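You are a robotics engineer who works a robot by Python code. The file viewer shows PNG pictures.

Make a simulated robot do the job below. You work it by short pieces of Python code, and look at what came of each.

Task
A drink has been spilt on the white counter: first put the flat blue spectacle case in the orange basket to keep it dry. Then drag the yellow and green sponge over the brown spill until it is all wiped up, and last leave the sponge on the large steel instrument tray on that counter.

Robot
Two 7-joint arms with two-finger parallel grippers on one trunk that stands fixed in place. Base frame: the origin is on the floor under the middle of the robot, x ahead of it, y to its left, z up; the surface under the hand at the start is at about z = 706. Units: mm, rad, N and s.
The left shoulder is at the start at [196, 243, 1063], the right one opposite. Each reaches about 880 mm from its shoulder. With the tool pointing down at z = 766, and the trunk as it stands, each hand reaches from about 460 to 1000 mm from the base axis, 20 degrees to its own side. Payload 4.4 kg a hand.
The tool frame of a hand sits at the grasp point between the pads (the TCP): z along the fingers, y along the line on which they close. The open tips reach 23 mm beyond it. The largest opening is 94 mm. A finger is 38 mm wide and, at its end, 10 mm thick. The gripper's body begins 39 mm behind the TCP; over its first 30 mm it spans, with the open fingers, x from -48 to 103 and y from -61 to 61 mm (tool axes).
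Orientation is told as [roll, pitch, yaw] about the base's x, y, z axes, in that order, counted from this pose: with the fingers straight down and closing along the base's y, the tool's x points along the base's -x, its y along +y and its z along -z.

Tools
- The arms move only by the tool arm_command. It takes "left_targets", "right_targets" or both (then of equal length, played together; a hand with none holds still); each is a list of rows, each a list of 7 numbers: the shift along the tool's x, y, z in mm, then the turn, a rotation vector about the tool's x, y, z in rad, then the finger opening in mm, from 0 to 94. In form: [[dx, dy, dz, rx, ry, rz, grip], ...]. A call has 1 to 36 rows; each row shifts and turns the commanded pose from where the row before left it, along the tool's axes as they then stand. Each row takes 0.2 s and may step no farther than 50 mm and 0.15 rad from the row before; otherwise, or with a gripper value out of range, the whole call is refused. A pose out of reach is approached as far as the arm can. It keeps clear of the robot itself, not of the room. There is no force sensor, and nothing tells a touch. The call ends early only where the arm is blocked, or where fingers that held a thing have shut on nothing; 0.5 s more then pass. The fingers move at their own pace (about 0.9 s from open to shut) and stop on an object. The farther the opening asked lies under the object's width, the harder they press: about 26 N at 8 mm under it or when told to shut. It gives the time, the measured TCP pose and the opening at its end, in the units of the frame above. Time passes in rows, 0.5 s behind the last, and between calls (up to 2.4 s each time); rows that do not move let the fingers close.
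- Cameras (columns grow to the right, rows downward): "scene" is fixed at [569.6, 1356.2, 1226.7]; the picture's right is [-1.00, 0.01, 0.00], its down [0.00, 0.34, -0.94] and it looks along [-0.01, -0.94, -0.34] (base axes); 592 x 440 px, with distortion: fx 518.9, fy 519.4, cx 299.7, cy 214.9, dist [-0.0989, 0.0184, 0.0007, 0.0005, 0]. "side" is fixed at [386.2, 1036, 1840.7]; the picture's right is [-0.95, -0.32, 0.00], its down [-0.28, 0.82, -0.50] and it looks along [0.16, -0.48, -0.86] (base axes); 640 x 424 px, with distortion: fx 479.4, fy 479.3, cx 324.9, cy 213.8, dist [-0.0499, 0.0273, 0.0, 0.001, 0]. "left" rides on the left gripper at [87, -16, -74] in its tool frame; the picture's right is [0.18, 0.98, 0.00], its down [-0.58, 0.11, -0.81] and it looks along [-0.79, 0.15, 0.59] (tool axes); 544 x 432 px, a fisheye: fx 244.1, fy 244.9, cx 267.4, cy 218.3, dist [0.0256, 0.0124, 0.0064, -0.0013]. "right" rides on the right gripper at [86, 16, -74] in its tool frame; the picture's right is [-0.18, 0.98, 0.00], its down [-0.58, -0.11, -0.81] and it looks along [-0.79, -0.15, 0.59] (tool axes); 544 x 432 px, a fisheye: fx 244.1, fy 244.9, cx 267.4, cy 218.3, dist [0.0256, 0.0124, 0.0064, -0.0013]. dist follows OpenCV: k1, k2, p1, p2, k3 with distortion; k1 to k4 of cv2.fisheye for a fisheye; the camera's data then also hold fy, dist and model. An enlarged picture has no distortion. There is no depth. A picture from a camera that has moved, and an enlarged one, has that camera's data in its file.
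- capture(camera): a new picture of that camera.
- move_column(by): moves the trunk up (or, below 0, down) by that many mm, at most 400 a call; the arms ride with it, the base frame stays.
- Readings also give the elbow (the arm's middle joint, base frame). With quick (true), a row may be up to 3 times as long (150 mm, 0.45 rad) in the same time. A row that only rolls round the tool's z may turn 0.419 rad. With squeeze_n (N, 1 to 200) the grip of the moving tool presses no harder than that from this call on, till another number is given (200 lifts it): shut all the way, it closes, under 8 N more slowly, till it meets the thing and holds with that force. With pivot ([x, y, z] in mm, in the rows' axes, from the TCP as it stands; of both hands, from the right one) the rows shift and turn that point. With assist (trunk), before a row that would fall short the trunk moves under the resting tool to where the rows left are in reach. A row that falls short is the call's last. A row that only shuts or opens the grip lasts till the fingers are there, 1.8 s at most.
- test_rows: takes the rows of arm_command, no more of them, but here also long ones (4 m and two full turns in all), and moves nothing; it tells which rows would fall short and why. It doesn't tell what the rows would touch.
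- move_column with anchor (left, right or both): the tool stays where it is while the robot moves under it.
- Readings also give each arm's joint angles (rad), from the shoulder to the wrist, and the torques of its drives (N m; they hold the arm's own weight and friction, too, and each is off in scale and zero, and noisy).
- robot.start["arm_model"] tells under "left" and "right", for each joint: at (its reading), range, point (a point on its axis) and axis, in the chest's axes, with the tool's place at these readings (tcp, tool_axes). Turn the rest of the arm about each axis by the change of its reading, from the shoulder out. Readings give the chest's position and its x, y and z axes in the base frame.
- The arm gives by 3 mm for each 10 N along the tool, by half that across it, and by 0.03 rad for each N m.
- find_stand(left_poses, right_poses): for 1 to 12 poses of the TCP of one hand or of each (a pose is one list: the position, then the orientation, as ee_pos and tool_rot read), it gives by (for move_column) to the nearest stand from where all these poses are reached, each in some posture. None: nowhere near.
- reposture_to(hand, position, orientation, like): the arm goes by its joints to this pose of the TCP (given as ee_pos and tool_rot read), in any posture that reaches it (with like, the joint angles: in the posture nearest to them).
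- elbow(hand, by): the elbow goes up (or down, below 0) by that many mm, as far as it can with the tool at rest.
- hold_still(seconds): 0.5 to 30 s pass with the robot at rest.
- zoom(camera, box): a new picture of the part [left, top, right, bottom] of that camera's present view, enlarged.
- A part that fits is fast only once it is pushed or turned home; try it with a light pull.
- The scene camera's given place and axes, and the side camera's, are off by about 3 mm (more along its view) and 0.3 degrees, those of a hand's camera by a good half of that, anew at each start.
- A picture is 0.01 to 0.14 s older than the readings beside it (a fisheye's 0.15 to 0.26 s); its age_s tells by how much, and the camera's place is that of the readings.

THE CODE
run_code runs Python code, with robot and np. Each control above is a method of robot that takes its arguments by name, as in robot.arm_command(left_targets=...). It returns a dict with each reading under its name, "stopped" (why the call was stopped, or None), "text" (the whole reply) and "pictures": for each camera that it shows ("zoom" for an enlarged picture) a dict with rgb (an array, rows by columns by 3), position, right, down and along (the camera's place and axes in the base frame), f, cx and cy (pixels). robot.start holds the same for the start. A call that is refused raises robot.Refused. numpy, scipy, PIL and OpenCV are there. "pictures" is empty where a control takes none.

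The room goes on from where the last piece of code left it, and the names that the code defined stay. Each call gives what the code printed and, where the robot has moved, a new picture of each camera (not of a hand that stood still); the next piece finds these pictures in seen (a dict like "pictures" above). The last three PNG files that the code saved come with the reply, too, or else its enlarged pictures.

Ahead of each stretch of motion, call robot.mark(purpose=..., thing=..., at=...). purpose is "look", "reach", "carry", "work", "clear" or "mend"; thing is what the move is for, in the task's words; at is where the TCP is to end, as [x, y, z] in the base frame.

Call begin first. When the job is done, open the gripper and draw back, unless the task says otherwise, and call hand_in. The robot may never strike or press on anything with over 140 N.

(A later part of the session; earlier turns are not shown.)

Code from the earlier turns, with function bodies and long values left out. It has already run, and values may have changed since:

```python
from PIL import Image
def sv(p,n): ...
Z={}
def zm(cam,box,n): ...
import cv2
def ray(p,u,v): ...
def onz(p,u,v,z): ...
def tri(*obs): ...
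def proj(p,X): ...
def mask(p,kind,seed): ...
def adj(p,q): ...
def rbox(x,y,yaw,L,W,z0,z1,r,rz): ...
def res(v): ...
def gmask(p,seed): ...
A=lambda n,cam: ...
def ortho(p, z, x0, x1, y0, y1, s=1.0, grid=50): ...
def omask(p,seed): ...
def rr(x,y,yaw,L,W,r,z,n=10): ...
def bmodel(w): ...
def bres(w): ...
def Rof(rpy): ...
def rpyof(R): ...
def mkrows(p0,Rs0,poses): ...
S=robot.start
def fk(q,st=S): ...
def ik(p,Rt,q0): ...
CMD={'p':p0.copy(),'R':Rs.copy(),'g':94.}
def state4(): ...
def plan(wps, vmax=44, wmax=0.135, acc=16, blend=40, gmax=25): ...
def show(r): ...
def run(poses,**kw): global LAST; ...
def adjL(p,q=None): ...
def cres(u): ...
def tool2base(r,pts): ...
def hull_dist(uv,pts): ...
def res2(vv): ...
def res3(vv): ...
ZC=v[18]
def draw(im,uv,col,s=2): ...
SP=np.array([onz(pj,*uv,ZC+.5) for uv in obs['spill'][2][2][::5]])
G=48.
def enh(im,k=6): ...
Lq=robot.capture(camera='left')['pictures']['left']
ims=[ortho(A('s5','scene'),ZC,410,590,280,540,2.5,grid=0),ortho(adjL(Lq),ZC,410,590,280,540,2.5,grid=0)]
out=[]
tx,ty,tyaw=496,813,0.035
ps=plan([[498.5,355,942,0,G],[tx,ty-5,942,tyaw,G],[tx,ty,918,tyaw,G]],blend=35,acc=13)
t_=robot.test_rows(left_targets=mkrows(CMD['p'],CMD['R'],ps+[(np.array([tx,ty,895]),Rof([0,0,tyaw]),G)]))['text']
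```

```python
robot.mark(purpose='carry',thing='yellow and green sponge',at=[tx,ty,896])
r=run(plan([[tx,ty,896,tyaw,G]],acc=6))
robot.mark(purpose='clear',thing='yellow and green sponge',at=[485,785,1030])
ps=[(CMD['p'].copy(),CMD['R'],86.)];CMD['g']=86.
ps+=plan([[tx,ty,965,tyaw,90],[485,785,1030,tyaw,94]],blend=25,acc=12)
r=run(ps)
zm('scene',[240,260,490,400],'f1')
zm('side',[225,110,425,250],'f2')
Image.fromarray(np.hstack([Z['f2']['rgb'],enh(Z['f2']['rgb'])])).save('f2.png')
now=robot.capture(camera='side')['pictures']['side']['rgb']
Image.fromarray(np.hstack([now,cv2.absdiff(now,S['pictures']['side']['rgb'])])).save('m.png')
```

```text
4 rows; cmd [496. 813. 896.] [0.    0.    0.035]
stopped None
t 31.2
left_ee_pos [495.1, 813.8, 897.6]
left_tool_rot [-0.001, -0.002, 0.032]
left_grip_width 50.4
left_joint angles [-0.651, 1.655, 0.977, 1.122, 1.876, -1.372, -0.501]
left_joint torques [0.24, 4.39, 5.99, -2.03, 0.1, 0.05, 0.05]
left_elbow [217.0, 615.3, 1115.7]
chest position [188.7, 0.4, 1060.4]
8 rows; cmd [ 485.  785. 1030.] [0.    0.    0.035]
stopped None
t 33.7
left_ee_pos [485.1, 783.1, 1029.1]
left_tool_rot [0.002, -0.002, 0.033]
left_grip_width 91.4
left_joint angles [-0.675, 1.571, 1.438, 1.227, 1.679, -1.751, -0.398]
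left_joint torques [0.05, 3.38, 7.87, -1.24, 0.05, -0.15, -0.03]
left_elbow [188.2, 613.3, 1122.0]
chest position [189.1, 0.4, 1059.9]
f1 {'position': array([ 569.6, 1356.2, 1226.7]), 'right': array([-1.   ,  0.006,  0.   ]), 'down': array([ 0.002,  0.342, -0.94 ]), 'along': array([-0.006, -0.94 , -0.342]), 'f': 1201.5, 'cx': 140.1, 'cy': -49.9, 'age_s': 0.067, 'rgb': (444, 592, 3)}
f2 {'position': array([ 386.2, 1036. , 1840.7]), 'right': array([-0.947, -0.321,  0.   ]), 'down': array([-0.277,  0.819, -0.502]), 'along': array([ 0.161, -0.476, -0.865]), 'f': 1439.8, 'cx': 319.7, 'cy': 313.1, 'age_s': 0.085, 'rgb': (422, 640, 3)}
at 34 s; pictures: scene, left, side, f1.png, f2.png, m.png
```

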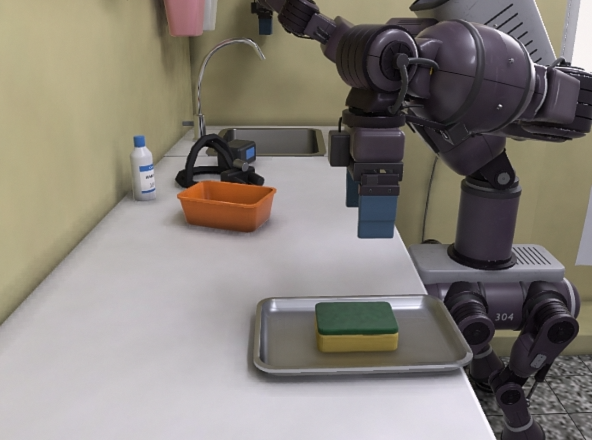

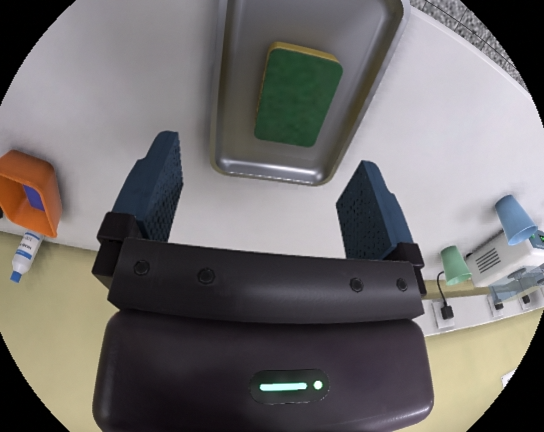

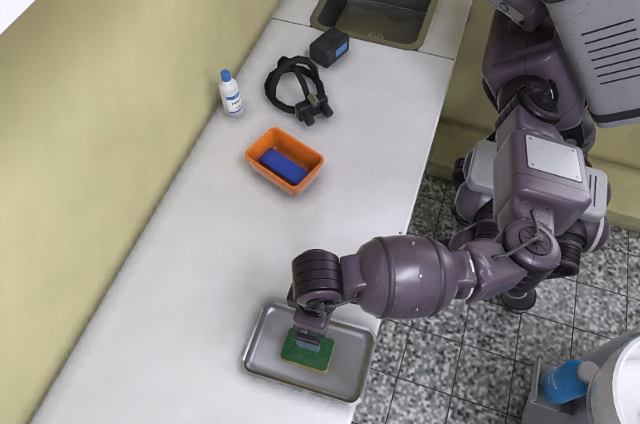

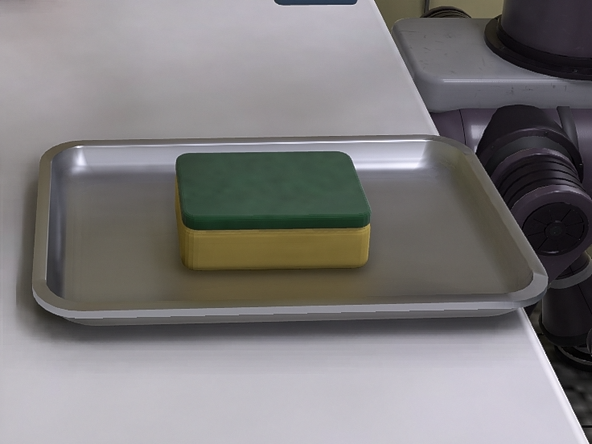

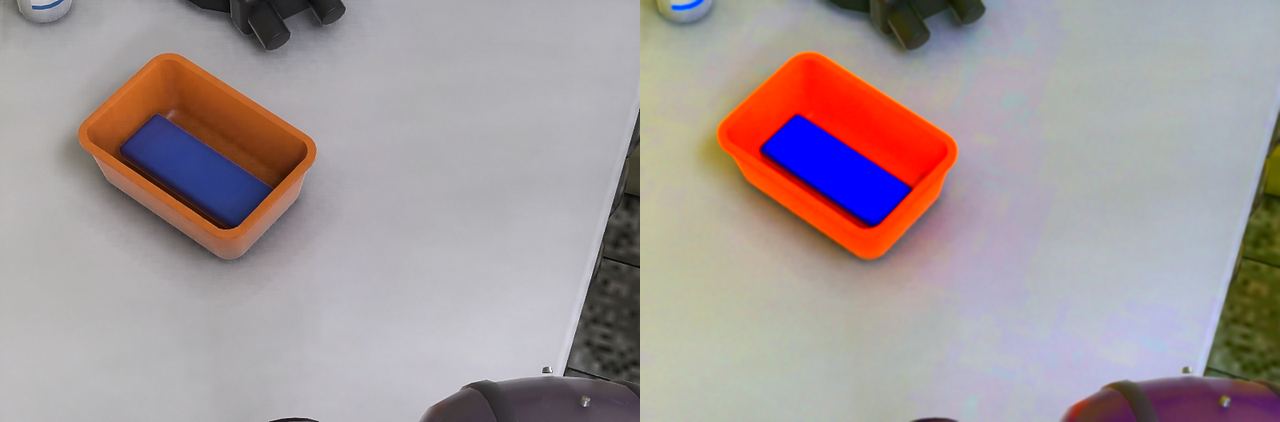

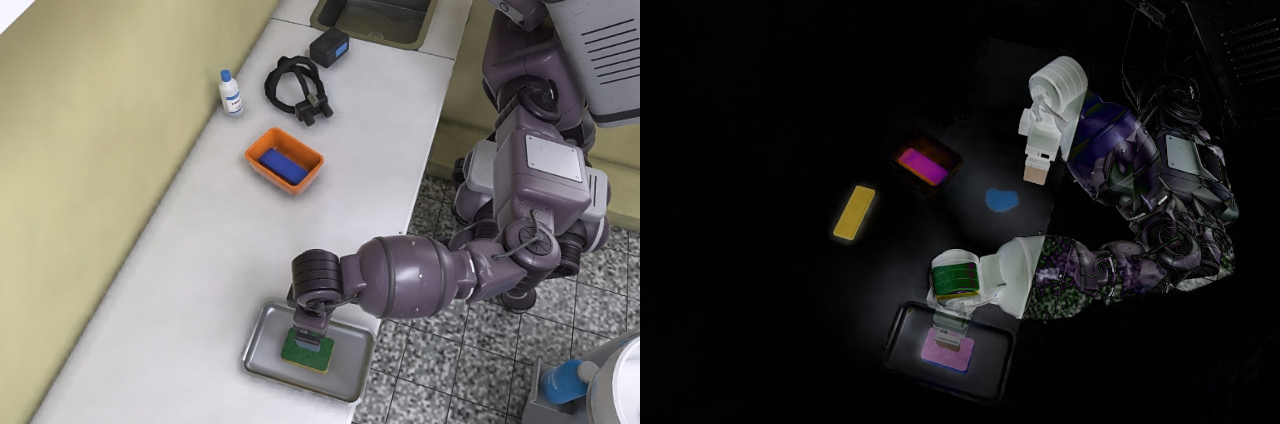

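Request:
hand_in()

```text
Handed in.
```

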